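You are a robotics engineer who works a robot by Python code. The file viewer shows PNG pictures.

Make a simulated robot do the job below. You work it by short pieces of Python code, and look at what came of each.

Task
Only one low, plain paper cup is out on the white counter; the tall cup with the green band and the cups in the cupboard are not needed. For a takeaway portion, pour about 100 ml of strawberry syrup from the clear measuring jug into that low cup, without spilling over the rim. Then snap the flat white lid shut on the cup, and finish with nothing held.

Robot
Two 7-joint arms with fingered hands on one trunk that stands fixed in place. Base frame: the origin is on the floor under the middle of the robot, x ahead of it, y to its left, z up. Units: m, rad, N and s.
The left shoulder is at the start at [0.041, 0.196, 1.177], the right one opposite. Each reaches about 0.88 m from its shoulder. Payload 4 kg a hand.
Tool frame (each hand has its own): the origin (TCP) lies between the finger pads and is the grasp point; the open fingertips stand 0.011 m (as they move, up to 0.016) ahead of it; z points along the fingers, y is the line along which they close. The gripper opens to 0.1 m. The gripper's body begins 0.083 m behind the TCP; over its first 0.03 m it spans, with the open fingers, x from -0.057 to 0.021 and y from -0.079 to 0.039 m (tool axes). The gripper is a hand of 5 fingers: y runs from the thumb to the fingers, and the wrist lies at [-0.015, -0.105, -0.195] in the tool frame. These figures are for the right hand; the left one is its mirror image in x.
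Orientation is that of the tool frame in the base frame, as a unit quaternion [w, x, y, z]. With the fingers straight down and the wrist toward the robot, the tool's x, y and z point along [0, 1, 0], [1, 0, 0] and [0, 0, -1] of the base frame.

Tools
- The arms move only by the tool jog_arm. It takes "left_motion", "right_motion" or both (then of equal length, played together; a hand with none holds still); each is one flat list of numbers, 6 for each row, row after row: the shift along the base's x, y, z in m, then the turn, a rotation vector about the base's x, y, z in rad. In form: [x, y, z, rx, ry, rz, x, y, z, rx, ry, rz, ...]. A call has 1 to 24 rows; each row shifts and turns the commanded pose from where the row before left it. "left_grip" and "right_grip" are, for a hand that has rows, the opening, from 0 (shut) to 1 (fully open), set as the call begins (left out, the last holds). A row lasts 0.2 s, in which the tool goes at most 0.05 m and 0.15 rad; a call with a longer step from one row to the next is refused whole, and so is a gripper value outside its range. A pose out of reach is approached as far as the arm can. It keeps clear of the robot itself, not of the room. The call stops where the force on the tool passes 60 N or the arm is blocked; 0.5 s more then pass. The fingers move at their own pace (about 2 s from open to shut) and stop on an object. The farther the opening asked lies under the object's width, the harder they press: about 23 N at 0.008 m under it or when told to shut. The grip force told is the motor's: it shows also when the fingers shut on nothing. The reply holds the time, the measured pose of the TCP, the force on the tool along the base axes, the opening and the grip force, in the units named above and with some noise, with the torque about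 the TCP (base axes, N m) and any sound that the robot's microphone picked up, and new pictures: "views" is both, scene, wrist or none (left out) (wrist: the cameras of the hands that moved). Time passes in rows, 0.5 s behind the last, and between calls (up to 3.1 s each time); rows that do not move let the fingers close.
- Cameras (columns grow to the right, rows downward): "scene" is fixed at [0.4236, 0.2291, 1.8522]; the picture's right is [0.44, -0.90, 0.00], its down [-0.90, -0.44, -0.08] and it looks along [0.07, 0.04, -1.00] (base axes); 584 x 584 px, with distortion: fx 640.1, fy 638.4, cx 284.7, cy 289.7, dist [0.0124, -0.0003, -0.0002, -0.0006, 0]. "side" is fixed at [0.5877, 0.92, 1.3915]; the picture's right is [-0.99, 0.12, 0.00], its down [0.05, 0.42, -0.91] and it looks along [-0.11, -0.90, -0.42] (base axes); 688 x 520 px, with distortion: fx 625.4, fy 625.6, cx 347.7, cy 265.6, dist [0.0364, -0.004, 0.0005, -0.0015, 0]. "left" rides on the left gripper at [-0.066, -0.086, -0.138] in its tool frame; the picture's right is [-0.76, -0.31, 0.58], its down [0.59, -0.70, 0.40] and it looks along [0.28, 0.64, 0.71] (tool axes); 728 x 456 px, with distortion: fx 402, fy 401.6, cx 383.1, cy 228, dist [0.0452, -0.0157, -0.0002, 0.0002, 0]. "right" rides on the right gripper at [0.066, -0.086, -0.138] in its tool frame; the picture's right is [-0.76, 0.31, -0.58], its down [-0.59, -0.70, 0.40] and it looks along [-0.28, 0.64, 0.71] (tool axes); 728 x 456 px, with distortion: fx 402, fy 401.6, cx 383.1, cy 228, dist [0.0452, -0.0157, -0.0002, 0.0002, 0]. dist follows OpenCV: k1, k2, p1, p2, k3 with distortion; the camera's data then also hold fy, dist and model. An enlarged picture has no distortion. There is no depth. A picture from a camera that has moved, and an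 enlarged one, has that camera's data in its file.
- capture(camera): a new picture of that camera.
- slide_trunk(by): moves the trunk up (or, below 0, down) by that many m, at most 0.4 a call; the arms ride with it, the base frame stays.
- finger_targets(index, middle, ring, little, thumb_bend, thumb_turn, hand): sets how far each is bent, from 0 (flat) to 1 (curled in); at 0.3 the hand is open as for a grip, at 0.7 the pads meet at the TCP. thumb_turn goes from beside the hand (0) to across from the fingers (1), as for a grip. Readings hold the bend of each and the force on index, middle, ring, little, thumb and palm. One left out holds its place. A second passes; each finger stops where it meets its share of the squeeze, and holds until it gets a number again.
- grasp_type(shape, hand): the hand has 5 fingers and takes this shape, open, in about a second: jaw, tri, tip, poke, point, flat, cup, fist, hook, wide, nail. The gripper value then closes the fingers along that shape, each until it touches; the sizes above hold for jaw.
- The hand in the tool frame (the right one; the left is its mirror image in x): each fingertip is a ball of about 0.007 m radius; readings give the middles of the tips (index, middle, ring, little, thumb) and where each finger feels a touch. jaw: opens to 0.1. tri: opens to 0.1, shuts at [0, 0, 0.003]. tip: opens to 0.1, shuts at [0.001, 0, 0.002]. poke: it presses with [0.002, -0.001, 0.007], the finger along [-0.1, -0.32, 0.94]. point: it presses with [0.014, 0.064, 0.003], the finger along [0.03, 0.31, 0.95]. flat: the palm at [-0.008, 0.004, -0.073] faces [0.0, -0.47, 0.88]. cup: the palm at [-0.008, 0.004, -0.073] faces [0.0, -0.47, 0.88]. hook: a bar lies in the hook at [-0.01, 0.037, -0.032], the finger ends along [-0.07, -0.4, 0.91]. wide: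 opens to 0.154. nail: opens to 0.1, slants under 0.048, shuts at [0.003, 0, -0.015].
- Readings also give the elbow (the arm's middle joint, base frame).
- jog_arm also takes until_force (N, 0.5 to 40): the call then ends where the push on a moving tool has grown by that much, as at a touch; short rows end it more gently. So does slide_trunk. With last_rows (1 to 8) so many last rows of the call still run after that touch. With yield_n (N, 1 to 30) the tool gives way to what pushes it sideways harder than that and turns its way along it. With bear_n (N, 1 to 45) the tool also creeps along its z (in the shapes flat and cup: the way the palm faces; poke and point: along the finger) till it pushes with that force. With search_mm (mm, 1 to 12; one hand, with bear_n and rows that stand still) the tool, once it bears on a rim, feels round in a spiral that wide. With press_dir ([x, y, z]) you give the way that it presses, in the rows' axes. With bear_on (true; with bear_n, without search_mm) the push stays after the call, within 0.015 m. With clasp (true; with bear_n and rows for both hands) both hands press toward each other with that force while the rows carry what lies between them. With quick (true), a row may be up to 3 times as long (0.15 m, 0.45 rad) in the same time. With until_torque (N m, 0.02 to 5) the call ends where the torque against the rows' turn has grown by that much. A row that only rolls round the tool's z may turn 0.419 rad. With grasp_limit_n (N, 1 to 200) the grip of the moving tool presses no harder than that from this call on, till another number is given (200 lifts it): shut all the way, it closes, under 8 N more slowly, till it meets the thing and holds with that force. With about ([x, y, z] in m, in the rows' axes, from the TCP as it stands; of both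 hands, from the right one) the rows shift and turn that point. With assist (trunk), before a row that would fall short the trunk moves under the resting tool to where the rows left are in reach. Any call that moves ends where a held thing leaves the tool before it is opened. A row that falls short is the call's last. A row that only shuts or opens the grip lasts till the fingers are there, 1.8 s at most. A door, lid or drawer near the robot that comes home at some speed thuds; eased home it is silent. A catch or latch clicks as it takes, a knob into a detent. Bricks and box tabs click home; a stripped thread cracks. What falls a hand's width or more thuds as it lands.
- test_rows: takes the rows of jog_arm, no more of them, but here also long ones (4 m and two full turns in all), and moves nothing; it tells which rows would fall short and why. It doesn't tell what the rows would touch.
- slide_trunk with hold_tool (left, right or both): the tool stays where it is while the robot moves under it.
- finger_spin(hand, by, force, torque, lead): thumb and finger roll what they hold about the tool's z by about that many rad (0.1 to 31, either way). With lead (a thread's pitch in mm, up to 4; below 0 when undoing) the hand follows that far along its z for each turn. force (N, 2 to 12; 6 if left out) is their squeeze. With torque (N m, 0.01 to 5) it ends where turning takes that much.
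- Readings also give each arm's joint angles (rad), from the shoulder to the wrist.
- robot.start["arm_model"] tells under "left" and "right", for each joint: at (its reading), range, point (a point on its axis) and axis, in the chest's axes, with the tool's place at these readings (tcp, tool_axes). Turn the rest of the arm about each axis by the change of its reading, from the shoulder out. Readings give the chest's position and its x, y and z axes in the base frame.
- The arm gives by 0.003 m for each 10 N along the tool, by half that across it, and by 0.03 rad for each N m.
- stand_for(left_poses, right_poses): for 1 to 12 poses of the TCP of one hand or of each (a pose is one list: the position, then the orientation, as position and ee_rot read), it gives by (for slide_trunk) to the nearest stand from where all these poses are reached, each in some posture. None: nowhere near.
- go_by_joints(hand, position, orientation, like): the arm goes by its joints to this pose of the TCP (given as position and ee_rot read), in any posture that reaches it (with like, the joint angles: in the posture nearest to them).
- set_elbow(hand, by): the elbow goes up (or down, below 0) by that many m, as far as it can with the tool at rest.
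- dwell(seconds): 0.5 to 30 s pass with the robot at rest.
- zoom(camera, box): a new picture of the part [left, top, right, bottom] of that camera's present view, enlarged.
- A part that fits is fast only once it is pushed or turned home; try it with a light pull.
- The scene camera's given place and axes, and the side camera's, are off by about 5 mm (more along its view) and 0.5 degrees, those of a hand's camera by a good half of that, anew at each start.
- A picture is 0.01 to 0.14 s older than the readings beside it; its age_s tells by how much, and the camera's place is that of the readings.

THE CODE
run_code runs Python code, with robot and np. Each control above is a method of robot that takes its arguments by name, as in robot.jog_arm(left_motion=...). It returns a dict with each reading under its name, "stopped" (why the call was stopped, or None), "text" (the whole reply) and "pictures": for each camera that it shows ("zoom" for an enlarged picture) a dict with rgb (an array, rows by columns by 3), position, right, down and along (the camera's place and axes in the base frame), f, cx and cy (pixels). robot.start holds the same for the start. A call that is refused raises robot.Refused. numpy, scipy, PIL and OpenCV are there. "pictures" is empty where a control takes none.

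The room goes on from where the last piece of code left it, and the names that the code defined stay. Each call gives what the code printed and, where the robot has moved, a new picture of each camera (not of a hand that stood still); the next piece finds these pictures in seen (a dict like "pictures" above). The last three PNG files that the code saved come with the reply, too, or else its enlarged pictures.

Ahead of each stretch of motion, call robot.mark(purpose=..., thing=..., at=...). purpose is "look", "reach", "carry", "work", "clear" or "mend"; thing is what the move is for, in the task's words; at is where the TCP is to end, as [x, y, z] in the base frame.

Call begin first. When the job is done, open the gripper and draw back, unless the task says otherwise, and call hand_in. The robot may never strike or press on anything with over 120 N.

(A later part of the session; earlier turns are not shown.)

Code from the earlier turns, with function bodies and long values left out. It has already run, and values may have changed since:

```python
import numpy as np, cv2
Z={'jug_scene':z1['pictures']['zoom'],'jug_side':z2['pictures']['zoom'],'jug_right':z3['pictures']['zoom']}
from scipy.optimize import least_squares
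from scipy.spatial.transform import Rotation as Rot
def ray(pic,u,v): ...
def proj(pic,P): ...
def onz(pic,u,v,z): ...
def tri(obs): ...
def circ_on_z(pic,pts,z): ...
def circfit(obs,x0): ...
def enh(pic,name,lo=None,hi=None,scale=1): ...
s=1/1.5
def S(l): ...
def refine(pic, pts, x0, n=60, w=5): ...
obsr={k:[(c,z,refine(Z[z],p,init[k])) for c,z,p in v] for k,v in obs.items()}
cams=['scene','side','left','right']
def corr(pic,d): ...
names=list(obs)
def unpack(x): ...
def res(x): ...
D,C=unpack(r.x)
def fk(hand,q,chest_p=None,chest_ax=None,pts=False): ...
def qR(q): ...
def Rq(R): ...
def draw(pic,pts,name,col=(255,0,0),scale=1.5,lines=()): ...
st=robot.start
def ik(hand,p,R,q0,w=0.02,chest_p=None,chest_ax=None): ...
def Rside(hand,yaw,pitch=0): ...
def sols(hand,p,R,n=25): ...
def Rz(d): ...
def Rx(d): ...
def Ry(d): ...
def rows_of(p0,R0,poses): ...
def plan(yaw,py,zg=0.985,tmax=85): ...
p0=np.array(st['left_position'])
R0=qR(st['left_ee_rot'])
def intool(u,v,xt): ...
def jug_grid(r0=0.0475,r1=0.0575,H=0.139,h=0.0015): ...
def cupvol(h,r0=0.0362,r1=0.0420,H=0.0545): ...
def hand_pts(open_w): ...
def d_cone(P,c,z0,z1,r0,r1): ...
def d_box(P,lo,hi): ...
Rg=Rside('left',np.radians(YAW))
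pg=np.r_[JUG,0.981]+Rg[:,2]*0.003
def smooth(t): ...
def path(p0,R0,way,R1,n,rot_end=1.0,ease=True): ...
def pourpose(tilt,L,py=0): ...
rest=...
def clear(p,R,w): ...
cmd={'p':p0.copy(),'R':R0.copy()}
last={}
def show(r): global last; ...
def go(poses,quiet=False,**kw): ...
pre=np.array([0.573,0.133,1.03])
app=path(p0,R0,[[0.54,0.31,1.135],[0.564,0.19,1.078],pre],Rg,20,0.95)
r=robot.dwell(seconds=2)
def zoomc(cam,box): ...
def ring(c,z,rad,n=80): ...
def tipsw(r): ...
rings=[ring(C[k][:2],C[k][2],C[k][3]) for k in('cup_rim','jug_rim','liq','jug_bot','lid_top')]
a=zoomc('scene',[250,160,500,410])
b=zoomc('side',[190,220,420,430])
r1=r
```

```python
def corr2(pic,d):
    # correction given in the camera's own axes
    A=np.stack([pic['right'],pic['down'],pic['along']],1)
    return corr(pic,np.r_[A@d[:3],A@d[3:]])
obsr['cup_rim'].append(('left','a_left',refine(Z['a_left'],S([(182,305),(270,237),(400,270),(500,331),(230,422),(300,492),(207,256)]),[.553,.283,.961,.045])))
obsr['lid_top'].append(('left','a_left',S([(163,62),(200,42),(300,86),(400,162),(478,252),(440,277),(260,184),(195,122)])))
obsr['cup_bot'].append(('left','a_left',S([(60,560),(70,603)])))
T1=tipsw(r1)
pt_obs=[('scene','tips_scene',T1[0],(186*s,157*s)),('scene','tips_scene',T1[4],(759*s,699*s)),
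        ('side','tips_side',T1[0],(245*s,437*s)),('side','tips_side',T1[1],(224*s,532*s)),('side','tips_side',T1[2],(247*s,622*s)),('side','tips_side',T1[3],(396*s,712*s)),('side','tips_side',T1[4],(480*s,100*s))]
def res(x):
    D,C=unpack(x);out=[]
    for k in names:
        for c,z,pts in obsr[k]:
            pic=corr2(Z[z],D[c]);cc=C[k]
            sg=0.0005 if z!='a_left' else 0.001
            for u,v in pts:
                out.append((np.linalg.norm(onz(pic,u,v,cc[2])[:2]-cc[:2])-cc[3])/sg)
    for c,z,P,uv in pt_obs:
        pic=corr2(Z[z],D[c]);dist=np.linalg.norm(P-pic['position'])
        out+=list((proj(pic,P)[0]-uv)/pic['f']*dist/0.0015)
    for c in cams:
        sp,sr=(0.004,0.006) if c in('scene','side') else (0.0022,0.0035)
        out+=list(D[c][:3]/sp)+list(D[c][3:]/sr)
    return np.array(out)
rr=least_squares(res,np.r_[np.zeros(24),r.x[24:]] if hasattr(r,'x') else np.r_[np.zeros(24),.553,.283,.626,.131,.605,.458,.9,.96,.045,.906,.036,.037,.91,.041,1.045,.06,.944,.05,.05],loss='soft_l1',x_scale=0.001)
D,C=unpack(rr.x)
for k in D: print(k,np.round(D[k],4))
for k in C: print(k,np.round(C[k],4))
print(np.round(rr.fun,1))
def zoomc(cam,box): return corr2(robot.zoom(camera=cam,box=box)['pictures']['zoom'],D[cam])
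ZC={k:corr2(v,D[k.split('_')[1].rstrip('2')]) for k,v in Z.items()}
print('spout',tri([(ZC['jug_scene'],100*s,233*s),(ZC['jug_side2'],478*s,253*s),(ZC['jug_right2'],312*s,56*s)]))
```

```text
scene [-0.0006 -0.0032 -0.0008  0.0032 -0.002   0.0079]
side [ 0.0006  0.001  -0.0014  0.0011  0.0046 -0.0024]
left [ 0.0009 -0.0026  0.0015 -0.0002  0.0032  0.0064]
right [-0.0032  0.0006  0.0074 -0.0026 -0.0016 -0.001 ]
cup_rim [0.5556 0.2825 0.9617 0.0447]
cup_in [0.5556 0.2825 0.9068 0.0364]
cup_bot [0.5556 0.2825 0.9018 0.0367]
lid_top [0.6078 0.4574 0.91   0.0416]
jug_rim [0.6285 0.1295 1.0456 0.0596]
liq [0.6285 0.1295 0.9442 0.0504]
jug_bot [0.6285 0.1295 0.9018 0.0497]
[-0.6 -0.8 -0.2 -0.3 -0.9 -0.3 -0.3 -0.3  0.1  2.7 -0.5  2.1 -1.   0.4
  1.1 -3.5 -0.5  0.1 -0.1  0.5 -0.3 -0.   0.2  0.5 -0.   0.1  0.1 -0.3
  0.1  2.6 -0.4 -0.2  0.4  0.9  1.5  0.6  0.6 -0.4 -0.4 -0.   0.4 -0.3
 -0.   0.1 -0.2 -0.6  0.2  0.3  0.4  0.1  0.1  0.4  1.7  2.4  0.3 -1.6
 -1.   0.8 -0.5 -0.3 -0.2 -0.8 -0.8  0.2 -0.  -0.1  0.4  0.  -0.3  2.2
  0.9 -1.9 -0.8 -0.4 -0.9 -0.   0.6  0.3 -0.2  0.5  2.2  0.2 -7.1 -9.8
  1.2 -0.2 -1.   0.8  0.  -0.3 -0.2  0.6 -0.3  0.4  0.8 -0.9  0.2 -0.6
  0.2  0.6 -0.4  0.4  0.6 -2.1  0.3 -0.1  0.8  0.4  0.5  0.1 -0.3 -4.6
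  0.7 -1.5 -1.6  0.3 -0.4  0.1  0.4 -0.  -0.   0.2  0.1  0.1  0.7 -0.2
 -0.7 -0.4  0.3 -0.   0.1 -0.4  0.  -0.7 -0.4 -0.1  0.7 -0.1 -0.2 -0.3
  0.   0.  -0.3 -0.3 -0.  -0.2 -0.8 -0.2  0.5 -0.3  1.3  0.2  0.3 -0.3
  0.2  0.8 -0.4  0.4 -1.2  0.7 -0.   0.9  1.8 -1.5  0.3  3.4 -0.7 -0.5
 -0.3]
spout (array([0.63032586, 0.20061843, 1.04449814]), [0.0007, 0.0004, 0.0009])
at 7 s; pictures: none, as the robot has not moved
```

```python
JUG=np.array(C['jug_rim'][:2]);CUP=np.array(C['cup_rim'][:2]);LID=np.array(C['lid_top'][:2]);zc=0.901
LIP=np.array([0.6303,0.2006,1.045])
cmd['p']=np.array(r1['left_position'])   # follow the measured place from here
pg=np.r_[JUG,0.978]+Rg[:,2]*0.003
fin=path(cmd['p'],Rg,[[0.600,0.132,0.996],pg],Rg,7)
print([clear(p,R,0.148).tolist() for p,R in fin])
r=go(fin,left_grip=0.96)
if not r['stopped']:
    r=go([(pg,Rg)]*2,left_grip=0.0);print(r['left_fingertips'],r['left_bend']);print(r['text'])
```

```text
[[0.02, 0.021, 0.067, 0.065], [0.018, 0.02, 0.061, 0.056], [0.021, 0.019, 0.052, 0.045], [0.024, 0.018, 0.041, 0.035], [0.03, 0.016, 0.03, 0.027], [0.034, 0.01, 0.02, 0.022], [0.037, 0.003, 0.014, 0.019]]
t 9.2 stop None p [0.6318 0.1311 0.9769] dp mm [ 0.5  2.6 -1.1] dR deg [-0.09 -0.07 -0.11]
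  F [0.8, -0.7, -0.5] M [-0.01, 0.04, -0.02] w 0.1465 gf 0.0 ff [0.0, 0.0, 0.0, 0.0, 0.2, 0.0]
  q [0.321, 0.188, -0.459, 1.88, -0.906, -0.923, 2.587] elbow [0.15, 0.2466, 0.8554] chest [0.0231, 0.0008, 1.1776]
   {"left joints allow a turn about the tool's z of": [5.76, -2.443]}
t 10.7 stop None p [0.6312 0.1307 0.9757] dp mm [-0.1  2.2 -2.3] dR deg [-0.16  0.03 -0.04]
  F [-0.2, 0.4, -0.5] M [-0.05, -0.03, -0.02] w 0.1327 gf 20.2 ff [0.0, 0.5, 1.1, 0.0, 1.5, 0.0]
  q [0.319, 0.188, -0.459, 1.88, -0.906, -0.923, 2.587] elbow [0.15, 0.2466, 0.8554] chest [0.0231, 0.001, 1.1776]
   {'left_mean force': [-0.46, 0.12, -0.02], 'left_touch': [None, [0.0099, 0.0552, -0.0138], [0.027, 0.0509, -0.0189], None, [0.0012, -0.0517, -0.025]], 'right_mean force': [-0.09, 0.12, -0.12], "left joints allow a turn about the tool's z of": [5.76, -2.443]}
[[-0.0068, 0.0697, -0.0094], [0.0116, 0.0613, 0.0011], [0.0268, 0.0638, -0.0022], [0.0432, 0.0562, -0.0236], [0.0003, -0.082, -0.0124]] [0.21, 0.27, 0.26, 0.27, 0.0, 1.0]
t: 10.7
left_position: [0.6312, 0.1307, 0.9757]
left_ee_rot: [0.696, 0.122, 0.696, -0.124]
left_ft_force: [-0.2, 0.4, -0.5]
left_mean force: [-0.46, 0.12, -0.02]
left_moment: [-0.05, -0.03, -0.02]
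left_grip_width: 0.1327
left_grip_force: 20.2
left_shape: wide
left_bend: [0.21, 0.27, 0.26, 0.27, 0.0, 1.0]
left_finger forces: [0.0, 0.5, 1.1, 0.0, 1.5, 0.0]
left_fingertips: [[-0.0068, 0.0697, -0.0094], [0.0116, 0.0613, 0.0011], [0.0268, 0.0638, -0.0022], [0.0432, 0.0562, -0.0236], [0.0003, -0.082, -0.0124]]
left_touch: [-, [0.0099, 0.0552, -0.0138], [0.027, 0.0509, -0.0189], -, [0.0012, -0.0517, -0.025]]
left_joint angles: [0.319, 0.188, -0.459, 1.88, -0.906, -0.923, 2.587]
left_elbow: [0.15, 0.2466, 0.8554]
right_position: [0.4477, 0.0645, 1.2529]
right_ee_rot: [0.0, 0.707, 0.707, 0.0]
right_ft_force: [-0.4, 0.6, -0.5]
right_mean force: [-0.09, 0.12, -0.12]
right_moment: [0.0, -0.02, -0.01]
right_grip_width: 0.0998
right_grip_force: 0.1
right_shape: jaw
right_bend: [0.3, 0.3, 0.3, 0.3, 0.3, 0.98]
right_finger forces: [0.0, 0.0, 0.0, 0.1, 0.0, 0.0]
right_fingertips: [[0.0057, 0.0552, 0.0], [-0.0118, 0.0575, 0.0041], [-0.0283, 0.0571, 0.0005], [-0.0426, 0.0526, -0.0213], [0.0002, -0.0575, 0.0033]]
right_joint angles: [1.979, 0.185, -1.1, 1.737, 1.311, -2.011, 1.421]
right_elbow: [0.36, -0.2346, 1.3015]
left joints allow a turn about the tool's z of: [5.76, -2.443]
trunk travel left (down, up): [-0.375, 0.372]
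chest position: [0.0231, 0.001, 1.1776]
chest axes: [[0.9974, 0.0, -0.0719], [0.0, 1.0, -0.0001], [0.0719, 0.0001, 0.9974]]
at 11 s; pictures: scene, left, side
```

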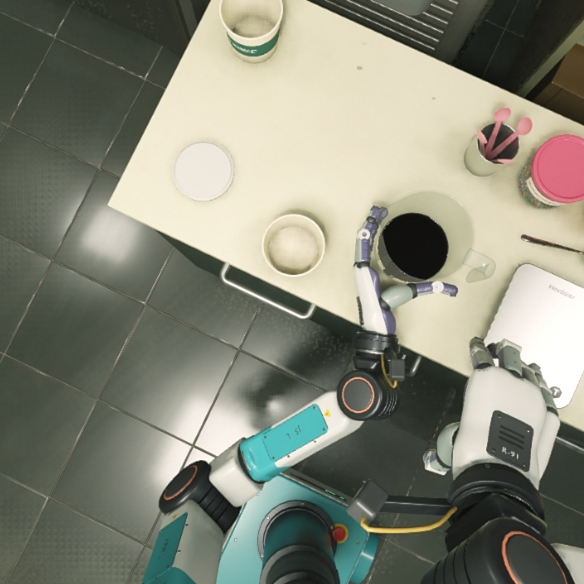

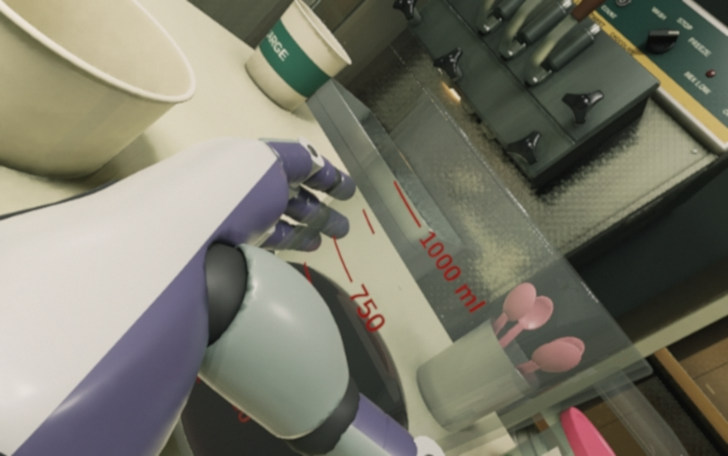

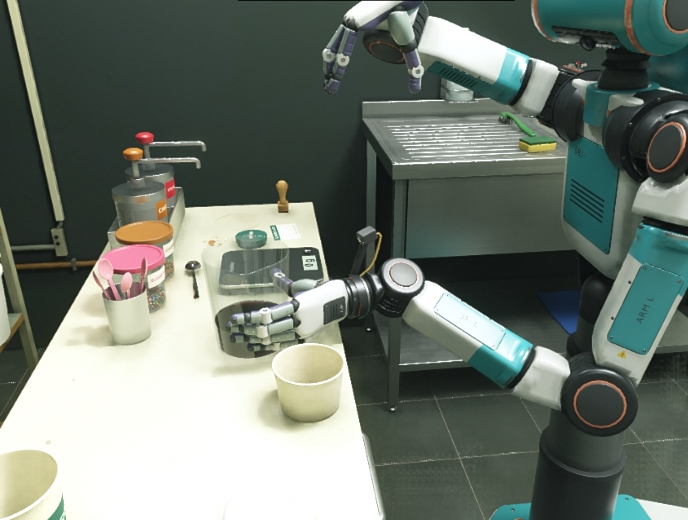

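```python
r=robot.dwell(seconds=0.5);show(r);print(r['left_bend'],r['left_fingertips'])
rings=[ring(C[k][:2],C[k][2],C[k][3]) for k in('cup_rim','jug_rim','liq','jug_bot','lid_top')]
a=zoomc('scene',[340,175,500,335]);draw(a,tipsw(r),'a.png',lines=rings+[ring(JUG,0.976,0.0548)])
b=zoomc('side',[195,235,365,370]);draw(b,tipsw(r),'b.png',lines=rings)
```

```text
t 11.2 stop None p [0.6312 0.1307 0.9754] dp mm [-0.1  2.2 -2.6] dR deg [-0.16  0.03 -0.04]
  F [-0.1, 1.2, 0.3] M [0.08, -0.18, 0.04] w 0.1112 gf 22.6 ff [9.7, 7.7, 0.0, 0.0, 15.9, 0.0]
  q [0.319, 0.188, -0.459, 1.88, -0.909, -0.923, 2.588] elbow [0.15, 0.2466, 0.8554] chest [0.0222, 0.0005, 1.1775]
   {'left_mean force': [-0.25, 0.97, 0.06], 'left_touch': [[-0.008, 0.0517, -0.0182], [0.0105, 0.051, -0.0067], None, None, [-0.0006, -0.0626, 0.0011]], 'right_mean force': [0.37, -0.36, -0.19]}
[0.3, 0.32, 0.3, 0.27, 0.0, 1.0] [[-0.0061, 0.0603, -0.0052], [0.0113, 0.0552, 0.0025], [0.0269, 0.0595, -0.0016], [0.0432, 0.0562, -0.0236], [-0.0003, -0.0666, -0.0004]]
at 11 s; pictures: scene, left, side, a.png, b.png
```

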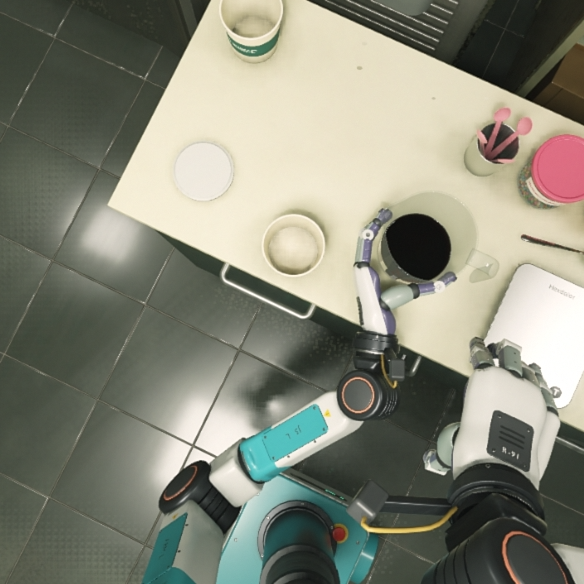

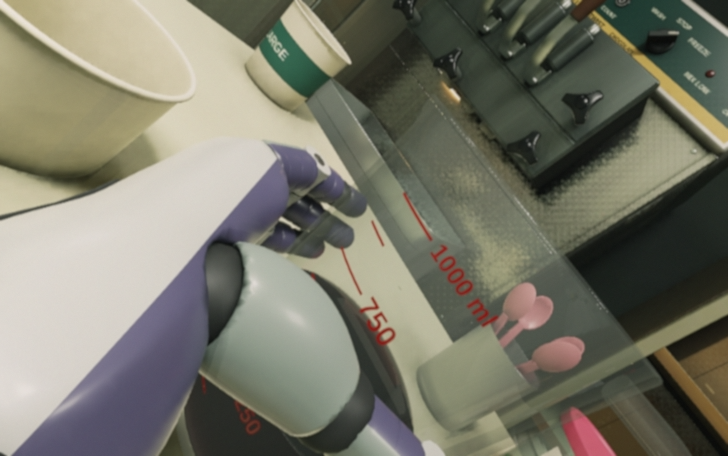

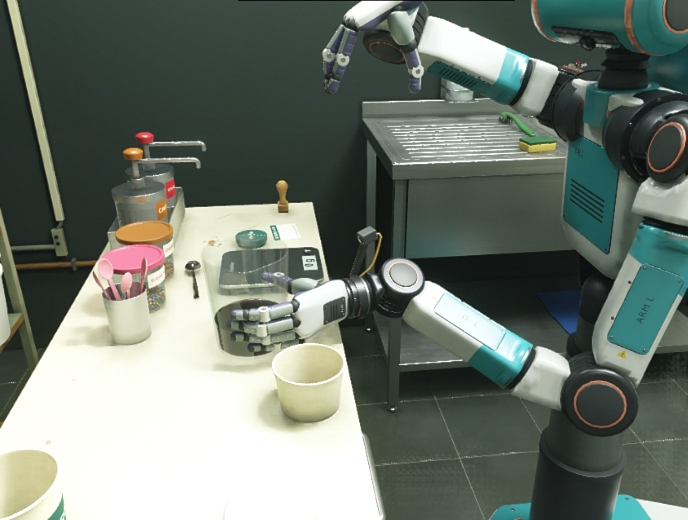

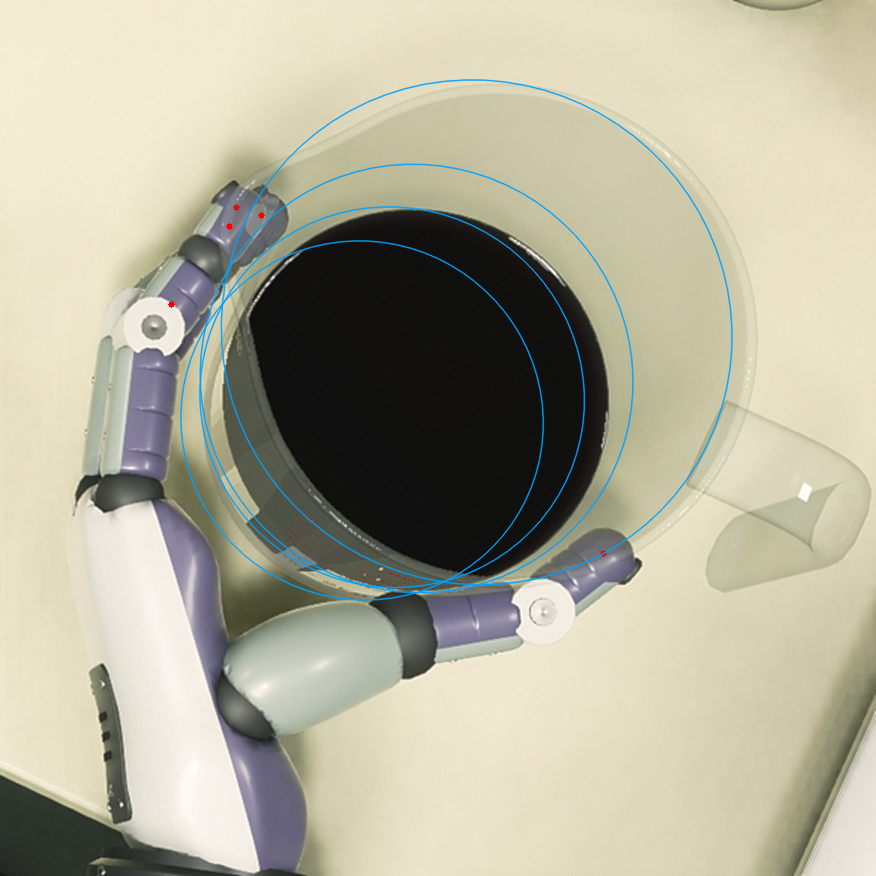

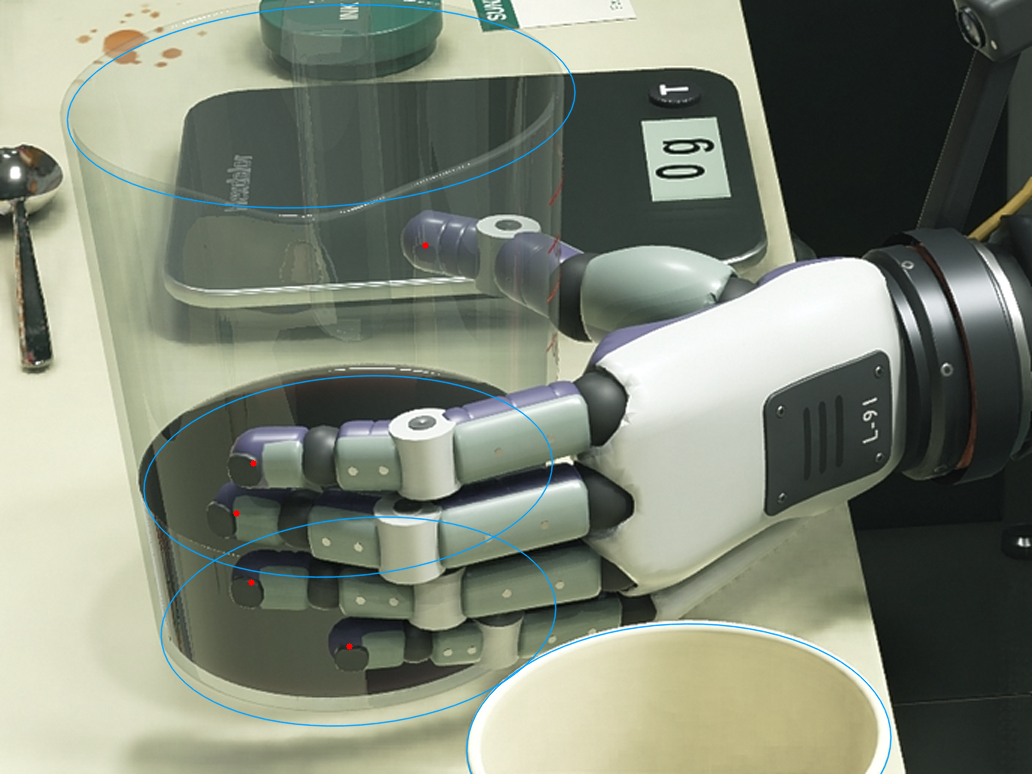

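```python
grasp_pose=(np.array(r['left_position']),qR(r['left_ee_rot']));grasp_cmd=(cmd['p'].copy(),cmd['R'].copy())
robot.mark(purpose='carry',thing='clear measuring jug',at=[0.556,0.19,1.03])
up=[(pg+np.array(d),Rg) for d in([0,0,0.003],[0,0,0.009],[0,0,0.018],[-0.002,0.001,0.029],[-0.005,0.003,0.038],[-0.008,0.005,0.043])]
r=go(up)
r=robot.dwell(seconds=2);show(r);print(r['left_bend'],r['left_fingertips']);r2=r
Z['h_scene']=robot.zoom(camera='scene',box=[335,170,505,340])['pictures']['zoom']
Z['h_side']=robot.zoom(camera='side',box=[190,205,380,355])['pictures']['zoom']
enh(Z['h_scene'],'a.png',120,245,1.5);enh(Z['h_side'],'b.png',0,255,1.5)
```

```text
t 13.6 stop None p [0.624  0.1343 1.0199] dp mm [ 0.7  0.8 -1.1] dR deg [-0.15  0.11 -0.03]
  F [-0.1, 0.1, -6.5] M [0.05, -0.01, 0.02] w 0.1027 gf 23.1 ff [13.1, 11.7, 7.4, 0.1, 29.3, 0.0]
  q [0.36, 0.201, -0.45, 1.986, -0.799, -1.007, 2.456] elbow [0.1649, 0.2513, 0.8567] chest [0.0226, 0.0005, 1.1777]
   {'left_touch': [[-0.0072, 0.0506, -0.0152], [0.0107, 0.05, -0.0041], [0.0285, 0.0456, -0.0151], None, [0.0003, -0.0637, 0.0006]], "left joints allow a turn about the tool's z of": [5.934, -2.269]}
t 15.6 stop None p [0.624  0.1343 1.0199] dp mm [ 0.7  0.8 -1.1] dR deg [-0.15  0.11 -0.03]
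  F [0.1, -0.3, -5.0] M [0.05, -0.01, -0.03] w 0.103 gf 23.3 ff [12.8, 11.9, 7.7, 0.0, 29.9, 0.1]
  q [0.36, 0.201, -0.45, 1.986, -0.799, -1.007, 2.456] elbow [0.1649, 0.2513, 0.8567] chest [0.0226, 0.0005, 1.1776]
   {'left_mean force': [-0.15, -0.1, -5.66], 'left_touch': [[-0.0073, 0.0512, -0.0154], [0.0103, 0.0498, -0.0035], [0.0286, 0.0458, -0.0153], None, [0.0002, -0.0626, 0.0012]], 'right_mean force': [-0.15, 0.16, -0.02]}
[0.29, 0.33, 0.34, 0.36, 0.1, 0.97] [[-0.0057, 0.0587, -0.0022], [0.0116, 0.0525, 0.0037], [0.0276, 0.0529, 0.0005], [0.0426, 0.0503, -0.019], [0.0001, -0.0683, 0.0004]]
at 16 s; pictures: scene, left, side, a.png, b.png
```

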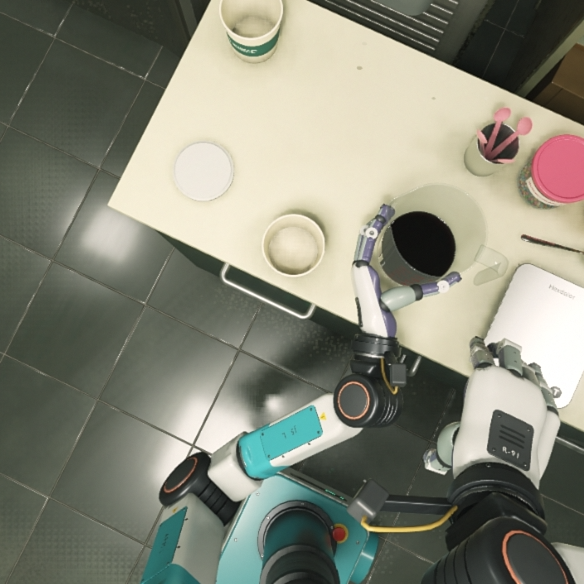

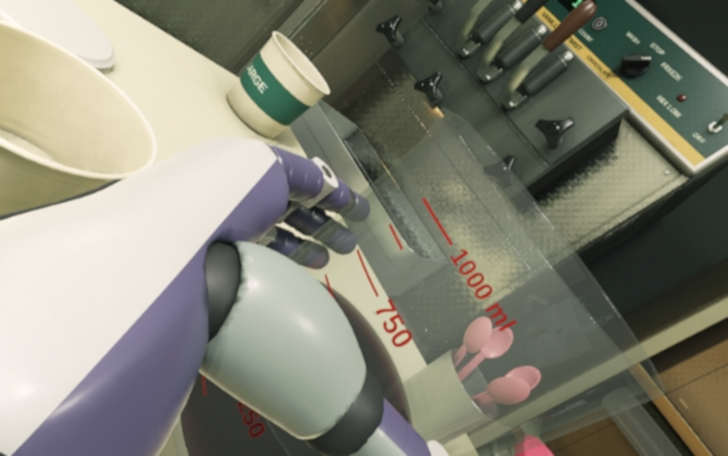

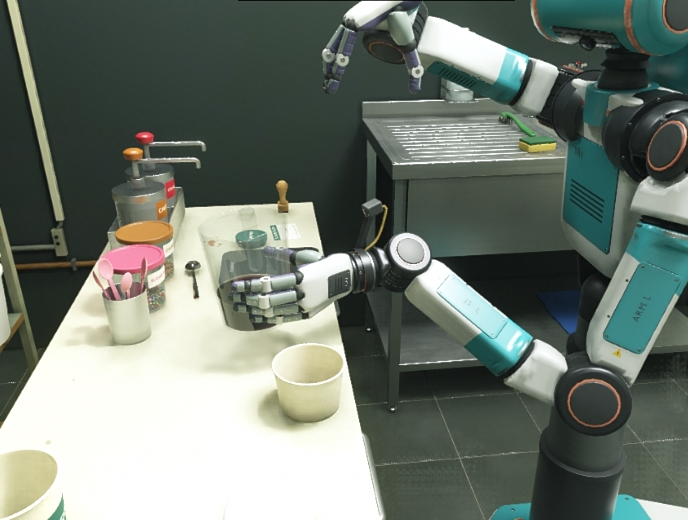

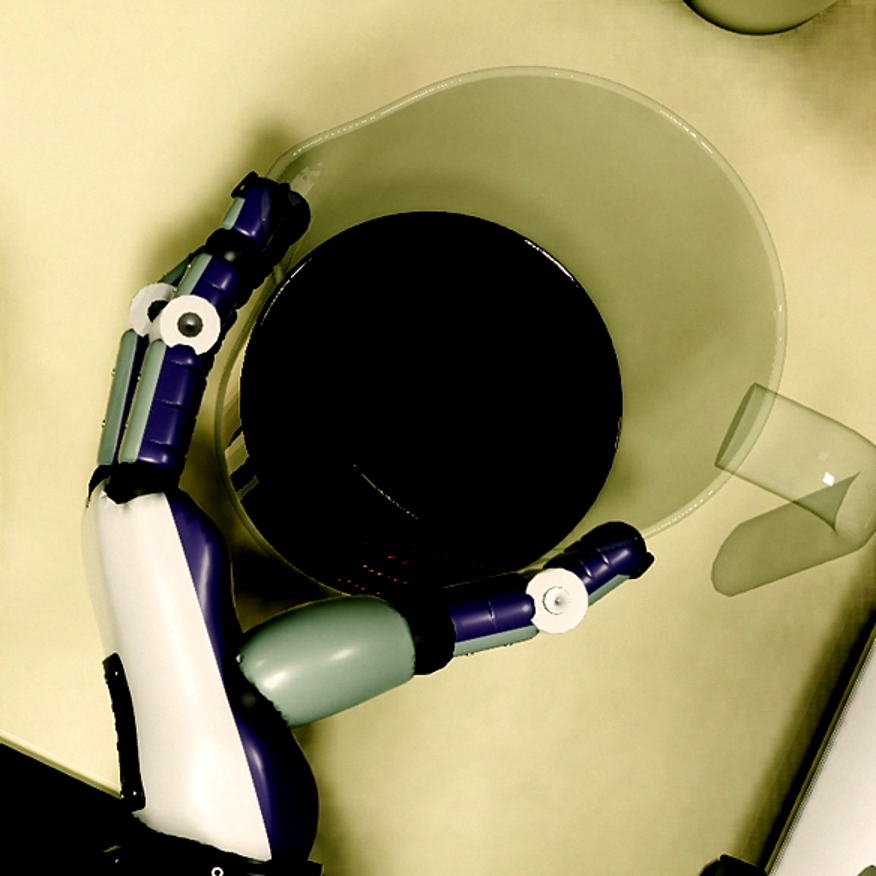

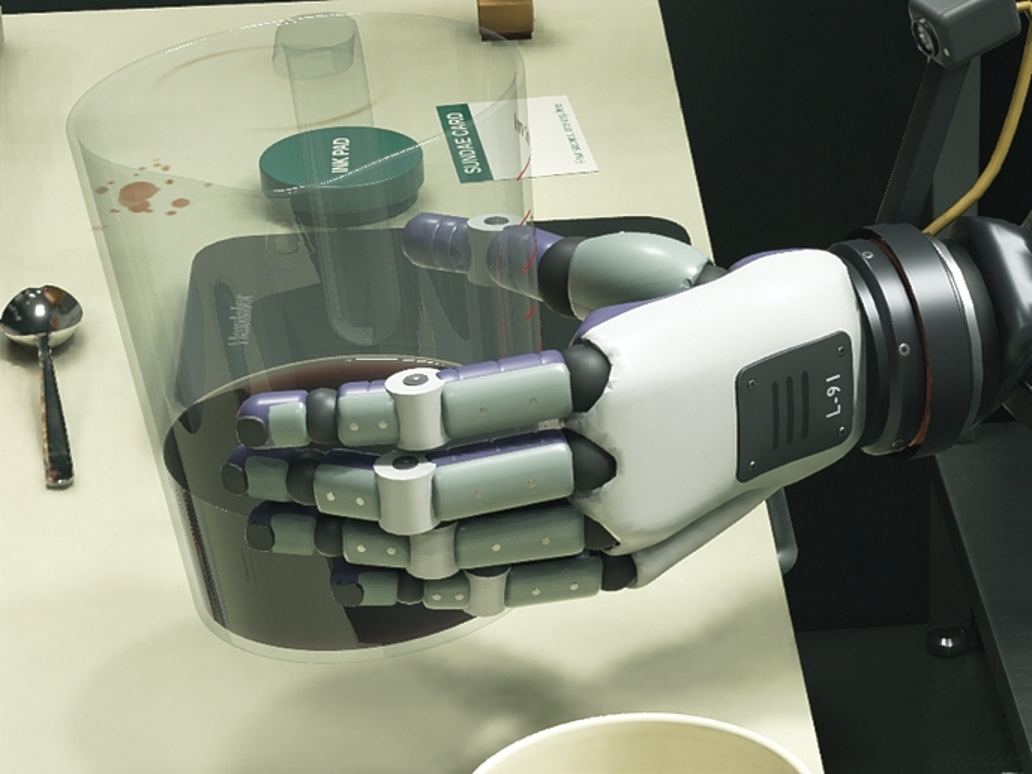

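```python
HJ=0.1438
J0=np.r_[JUG,0.9018]
hroot=tri([(ZC['jug_scene'],610*s,497*s),(ZC['jug_right2'],740*s,412*s)])[0]-J0
sp0=tri([(ZC['jug_scene'],100*s,233*s),(ZC['jug_side2'],478*s,253*s),(ZC['jug_right2'],312*s,56*s)])[0]-J0
print(hroot,sp0)
def curve_d(pic,W,uv):
    q=proj(pic,W);a=q[:-1];b=q[1:];ab=b-a;out=[]
    for p in uv:
        t=np.clip(((p-a)*ab).sum(1)/(ab*ab).sum(1),0,1);dv_=p-(a+ab*t[:,None]);i=np.argmin((dv_**2).sum(1))
        out.append((ab[i,0]*dv_[i,1]-ab[i,1]*dv_[i,0])/np.linalg.norm(ab[i]))
    return np.array(out)/pic['f']*np.linalg.norm(W.mean(0)-pic['position'])
rimJ=ring([0,0],HJ,0.0596,200);botJ=ring([0,0],0,0.0497,200)
def fitjug(curves,points,p_init,R_init):
    def f(x):
        R=Rot.from_rotvec(x[3:]).as_matrix()@R_init;p=p_init+x[:3];out=[]
        for pic,M,uv in curves: out+=list(curve_d(pic,p+M@R.T,np.array(uv))*1000)
        for pic,M,uv in points:
            W=p+R@M;out+=list((proj(pic,W)[0]-uv)/pic['f']*np.linalg.norm(W-pic['position'])*1000*0.7)
        return np.array(out)
    q=least_squares(f,np.zeros(6),loss='soft_l1',x_scale=[.001]*3+[.01]*3)
    print('res',np.round(q.fun,1))
    return p_init+q.x[:3],Rot.from_rotvec(q.x[3:]).as_matrix()@R_init
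a=corr2(Z['h_scene'],D['scene']);b=corr2(Z['h_side'],D['side'])
pj,Rj=fitjug([(a,rimJ,S([(525,66),(787,320),(710,138),(620,83),(730,480),(670,524),(470,73)])),(b,rimJ,S([(67,125),(525,60),(380,12),(150,48),(250,21),(480,25)])),
   (a,botJ,S([(215,425),(240,510)])),(b,botJ,S([(330,663),(240,648),(420,650)]))],
   [(a,hroot,np.array([735*s,426*s])),(b,sp0,np.array([285*s,198*s]))],J0+[0,0,0.043],np.eye(3))
print(pj,np.degrees(Rot.from_matrix(Rj).as_rotvec()))
pt=np.array(r2['left_position']);Rt=qR(r2['left_ee_rot'])
pJT=Rt.T@(pj-pt);RJT=Rt.T@Rj
print('jug axis at TCP height in tool',pJT+RJT@[0,0,0.074],'lip',pj+Rj@sp0)
def jl(p,R): return [p+rimJ@R.T,p+botJ@R.T]
draw(a,[pj+Rj@sp0,pj+Rj@hroot],'a.png',lines=jl(pj,Rj));draw(b,[pj+Rj@sp0,pj+Rj@hroot],'b.png',lines=jl(pj,Rj))
```

```text
[ 0.00074193 -0.05666178  0.13016414] [0.00181155 0.07114218 0.14269814]
res [-0.3 -0.1  0.5 -0.1  0.3 -0.7 -0.5  0.4 -0.6 -0.3  0.5  0.3 -0.   0.6
 -0.2  0.1 -0.4 -0.1  0.4 -0.5 -0.5 -0.3]
[0.62058842 0.12568219 0.94403249] [ 0.6694466   3.84233215 -0.36413468]
jug axis at TCP height in tool [ 0.00206009 -0.00838787  0.0047058 ] lip [0.63243229 0.1951109  1.08709411]
at 16 s; pictures: a.png, b.png
```

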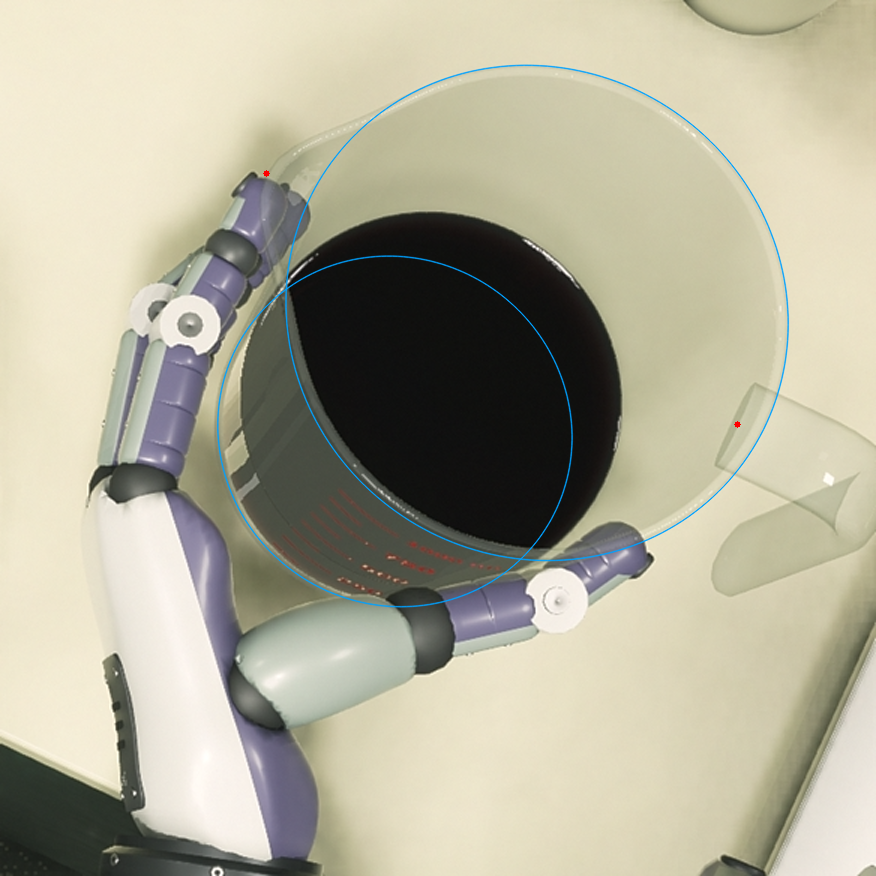

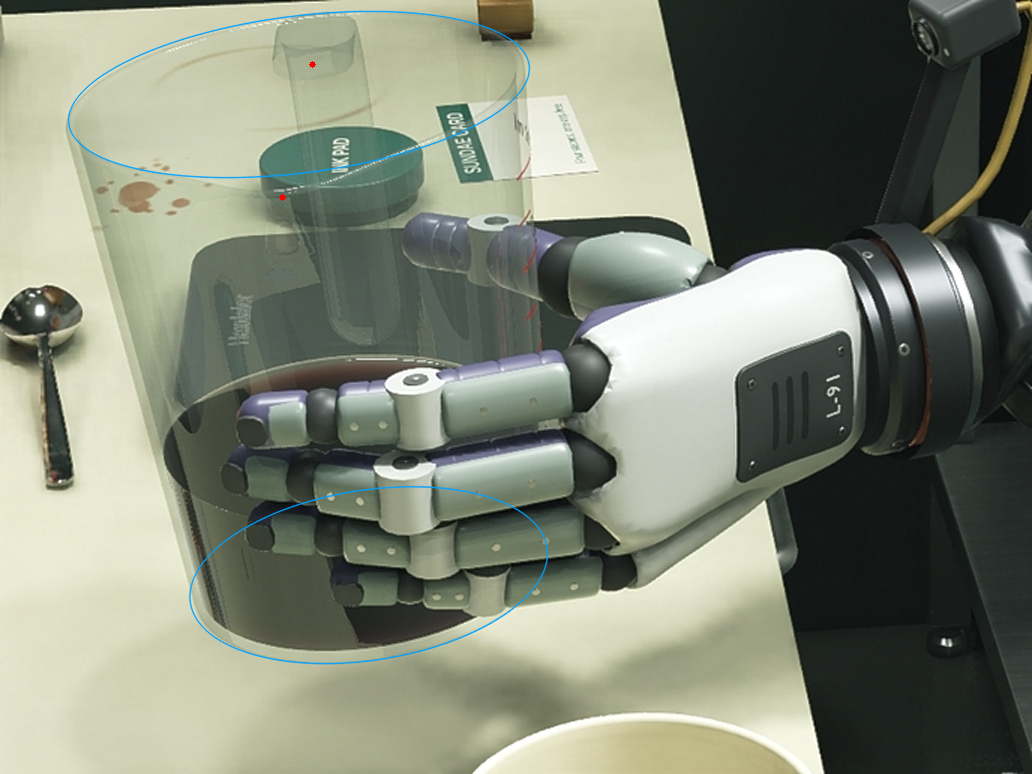

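```python
lipJ=np.array([0.001,0.0711,0.143])
def tool_for(Rjug,L):
    pjug=np.array(L)-Rjug@lipJ;R=Rjug@RJT.T
    return pjug-R@pJT,R
jugS=np.array([[ (0.0497+0.0099*h/HJ)*np.cos(t),(0.0497+0.0099*h/HJ)*np.sin(t),h] for h in np.linspace(0,HJ,25) for t in np.linspace(0,2*np.pi,40)]+[lipJ])
def clear2(p,R):
    H=hand_pts(0.1);P=p+H[:,:3]@R.T;r=H[:,3];Q=p+(pJT+jugS@RJT.T)@R.T
    return np.round([(d_cone(P,CUP,zc,0.962,0.037,0.045)-r).min(),(d_box(P,[0.496,-1,0],[1,0.572,zc])-r).min(),d_cone(Q,CUP,zc,0.962,0.037,0.045).min(),Q[:,2].min()-zc],3)
PY=0
def Lz(t): return np.interp(t,[0,30,45,52,58,64,75],[1.087,1.066,1.034,1.014,1.002,0.997,0.993])
LXY=CUP+[0,-0.018]
def pp(t): return tool_for(Rz(PY)@Rx(-t),np.r_[LXY,Lz(t)])
Lnow=pj+Rj@lipJ
carry=[]
n=18
for i in range(1,n+1):
    e=0.2*i/n+0.8*smooth(i/n);t=51*e
    k=smooth(min(1,e/0.95))
    Rjug=Rz(PY*k)@Rx(-t)@Rot.from_rotvec(Rot.from_matrix(Rj).as_rotvec()*(1-k)).as_matrix()
    carry.append(tool_for(Rjug,np.r_[Lnow[:2]+(LXY-Lnow[:2])*k,Lz(t)]))
for p,R in carry[::2]+[pp(t) for t in(51,55,58,62,66,70,74)]: print(np.round(p,3),clear2(p,R))
cmd['p'],cmd['R']=pt.copy(),Rt.copy()
print(robot.test_rows(left_motion=rows_of(cmd['p'],cmd['R'],carry+[pp(t) for t in(58,64,70,76,82)]))['text'])
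```

```text
[0.624 0.133 1.02 ] [0.04  0.06  0.076 0.04 ]
[0.622 0.131 1.021] [0.043 0.059 0.081 0.041]
[0.615 0.131 1.024] [0.045 0.057 0.083 0.041]
[0.602 0.137 1.029] [0.043 0.057 0.079 0.043]
[0.586 0.148 1.035] [0.038 0.058 0.071 0.048]
[0.569 0.16  1.036] [0.031 0.057 0.062 0.05 ]
[0.558 0.169 1.032] [0.024 0.05  0.053 0.048]
[0.553 0.173 1.028] [0.02  0.045 0.047 0.046]
[0.553 0.173 1.024] [0.016 0.04  0.042 0.043]
[0.553 0.174 1.022] [0.016 0.039 0.041 0.043]
[0.553 0.174 1.02 ] [0.016 0.037 0.037 0.043]
[0.553 0.175 1.019] [0.017 0.036 0.034 0.043]
[0.553 0.176 1.022] [0.019 0.039 0.034 0.049]
[0.553 0.178 1.025] [0.021 0.043 0.034 0.057]
[0.553 0.18  1.03 ] [0.023 0.048 0.033 0.065]
[0.553 0.183 1.034] [0.026 0.053 0.031 0.074]
every row is in reach
left fingertips at the last pose, as now bent (base frame): [[0.57, 0.205, 0.99], [0.575, 0.186, 0.995], [0.573, 0.17, 0.992], [0.554, 0.155, 0.986], [0.53, 0.181, 1.108]]
at 16 s; pictures: scene, side
```

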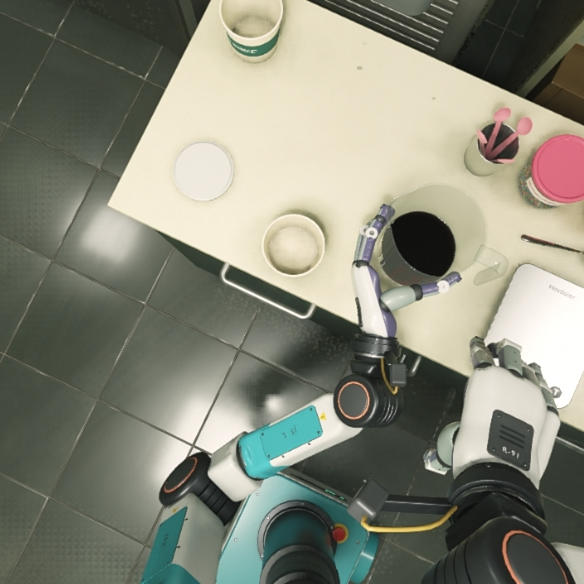

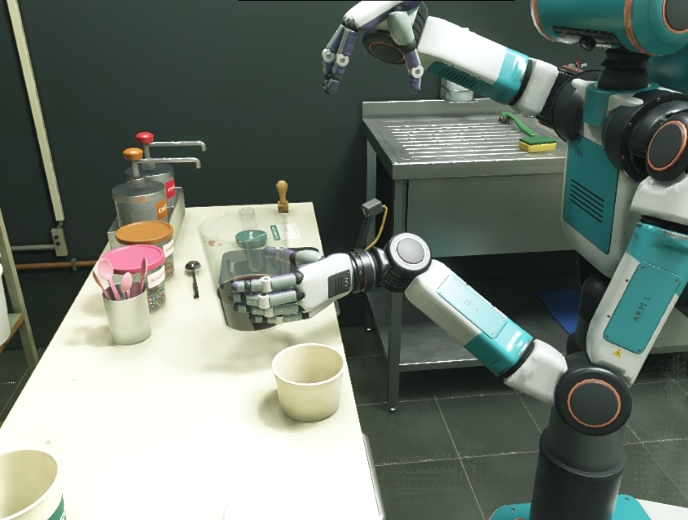

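```python
cmd['p'],cmd['R']=np.array([0.6244,0.1361,1.0208]),Rg.copy()
robot.mark(purpose='carry',thing='clear measuring jug',at=[float(a) for a in carry[-1][0]])
r=go(carry)
r=robot.dwell(seconds=2);show(r);r3=r
def jugpose(r):
    p=np.array(r['left_position']);R=qR(r['left_ee_rot']);return p+R@pJT,R@RJT
def look(r,save=True):
    pj,Rj=jugpose(r);L=pj+Rj@lipJ
    a=zoomc('scene',[245,175,435,365]);b=zoomc('side',[215,240,395,430])
    ex=[ring(CUP,C['cup_rim'][2],0.0447),np.array([L,[L[0],L[1],0.907]])]
    if save:
        draw(a,[L],'a.png',lines=jl(pj,Rj)+ex);draw(b,[L],'b.png',lines=jl(pj,Rj)+ex)
    print('lip',np.round(L,4),'tilt',np.round(np.degrees(np.arccos(Rj[2,2])),2))
    return a,b
a,b=look(r)
```

```text
t 19.7 stop None p [0.5529 0.1728 1.0213] dp mm [ 0.1 -0.7 -1.1] dR deg [ 0.22  0.04 -0.12]
  F [0.2, -0.4, -5.5] M [0.13, 0.01, 0.02] w 0.1031 gf 23.4 ff [10.9, 12.9, 8.2, 0.0, 26.1, 0.1]
  q [0.133, 0.033, -0.25, 2.271, -0.539, -1.063, 2.894] elbow [0.0954, 0.1995, 0.8369] chest [0.0216, 0.0002, 1.1784]
   {'left_touch': [[-0.0064, 0.0511, -0.015], [0.0114, 0.0501, -0.0044], [0.028, 0.0457, -0.0154], None, [0.0, -0.0628, 0.001]], "left joints allow a turn about the tool's z of": [5.236, -1.222]}
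t 21.7 stop None p [0.5526 0.1725 1.0215] dp mm [-0.2 -1.  -0.9] dR deg [-0.1  -0.05 -0.03]
  F [-0.8, 0.2, -5.7] M [0.11, -0.02, -0.01] w 0.1033 gf 23.1 ff [10.7, 13.1, 8.2, 0.0, 25.9, 0.0]
  q [0.131, 0.031, -0.248, 2.271, -0.539, -1.061, 2.897] elbow [0.0918, 0.1971, 0.8358] chest [0.0216, 0.0002, 1.1784]
   {'left_mean force': [-0.27, -0.05, -5.38], 'left_touch': [[-0.0068, 0.0507, -0.015], [0.0107, 0.0504, -0.0034], [0.0282, 0.0457, -0.016], None, [0.0006, -0.0626, 0.0012]], 'right_mean force': [-0.09, 0.13, -0.14]}
lip [0.5554 0.2635 1.0158] tilt 51.1
at 22 s; pictures: scene, left, side, a.png, b.png
```

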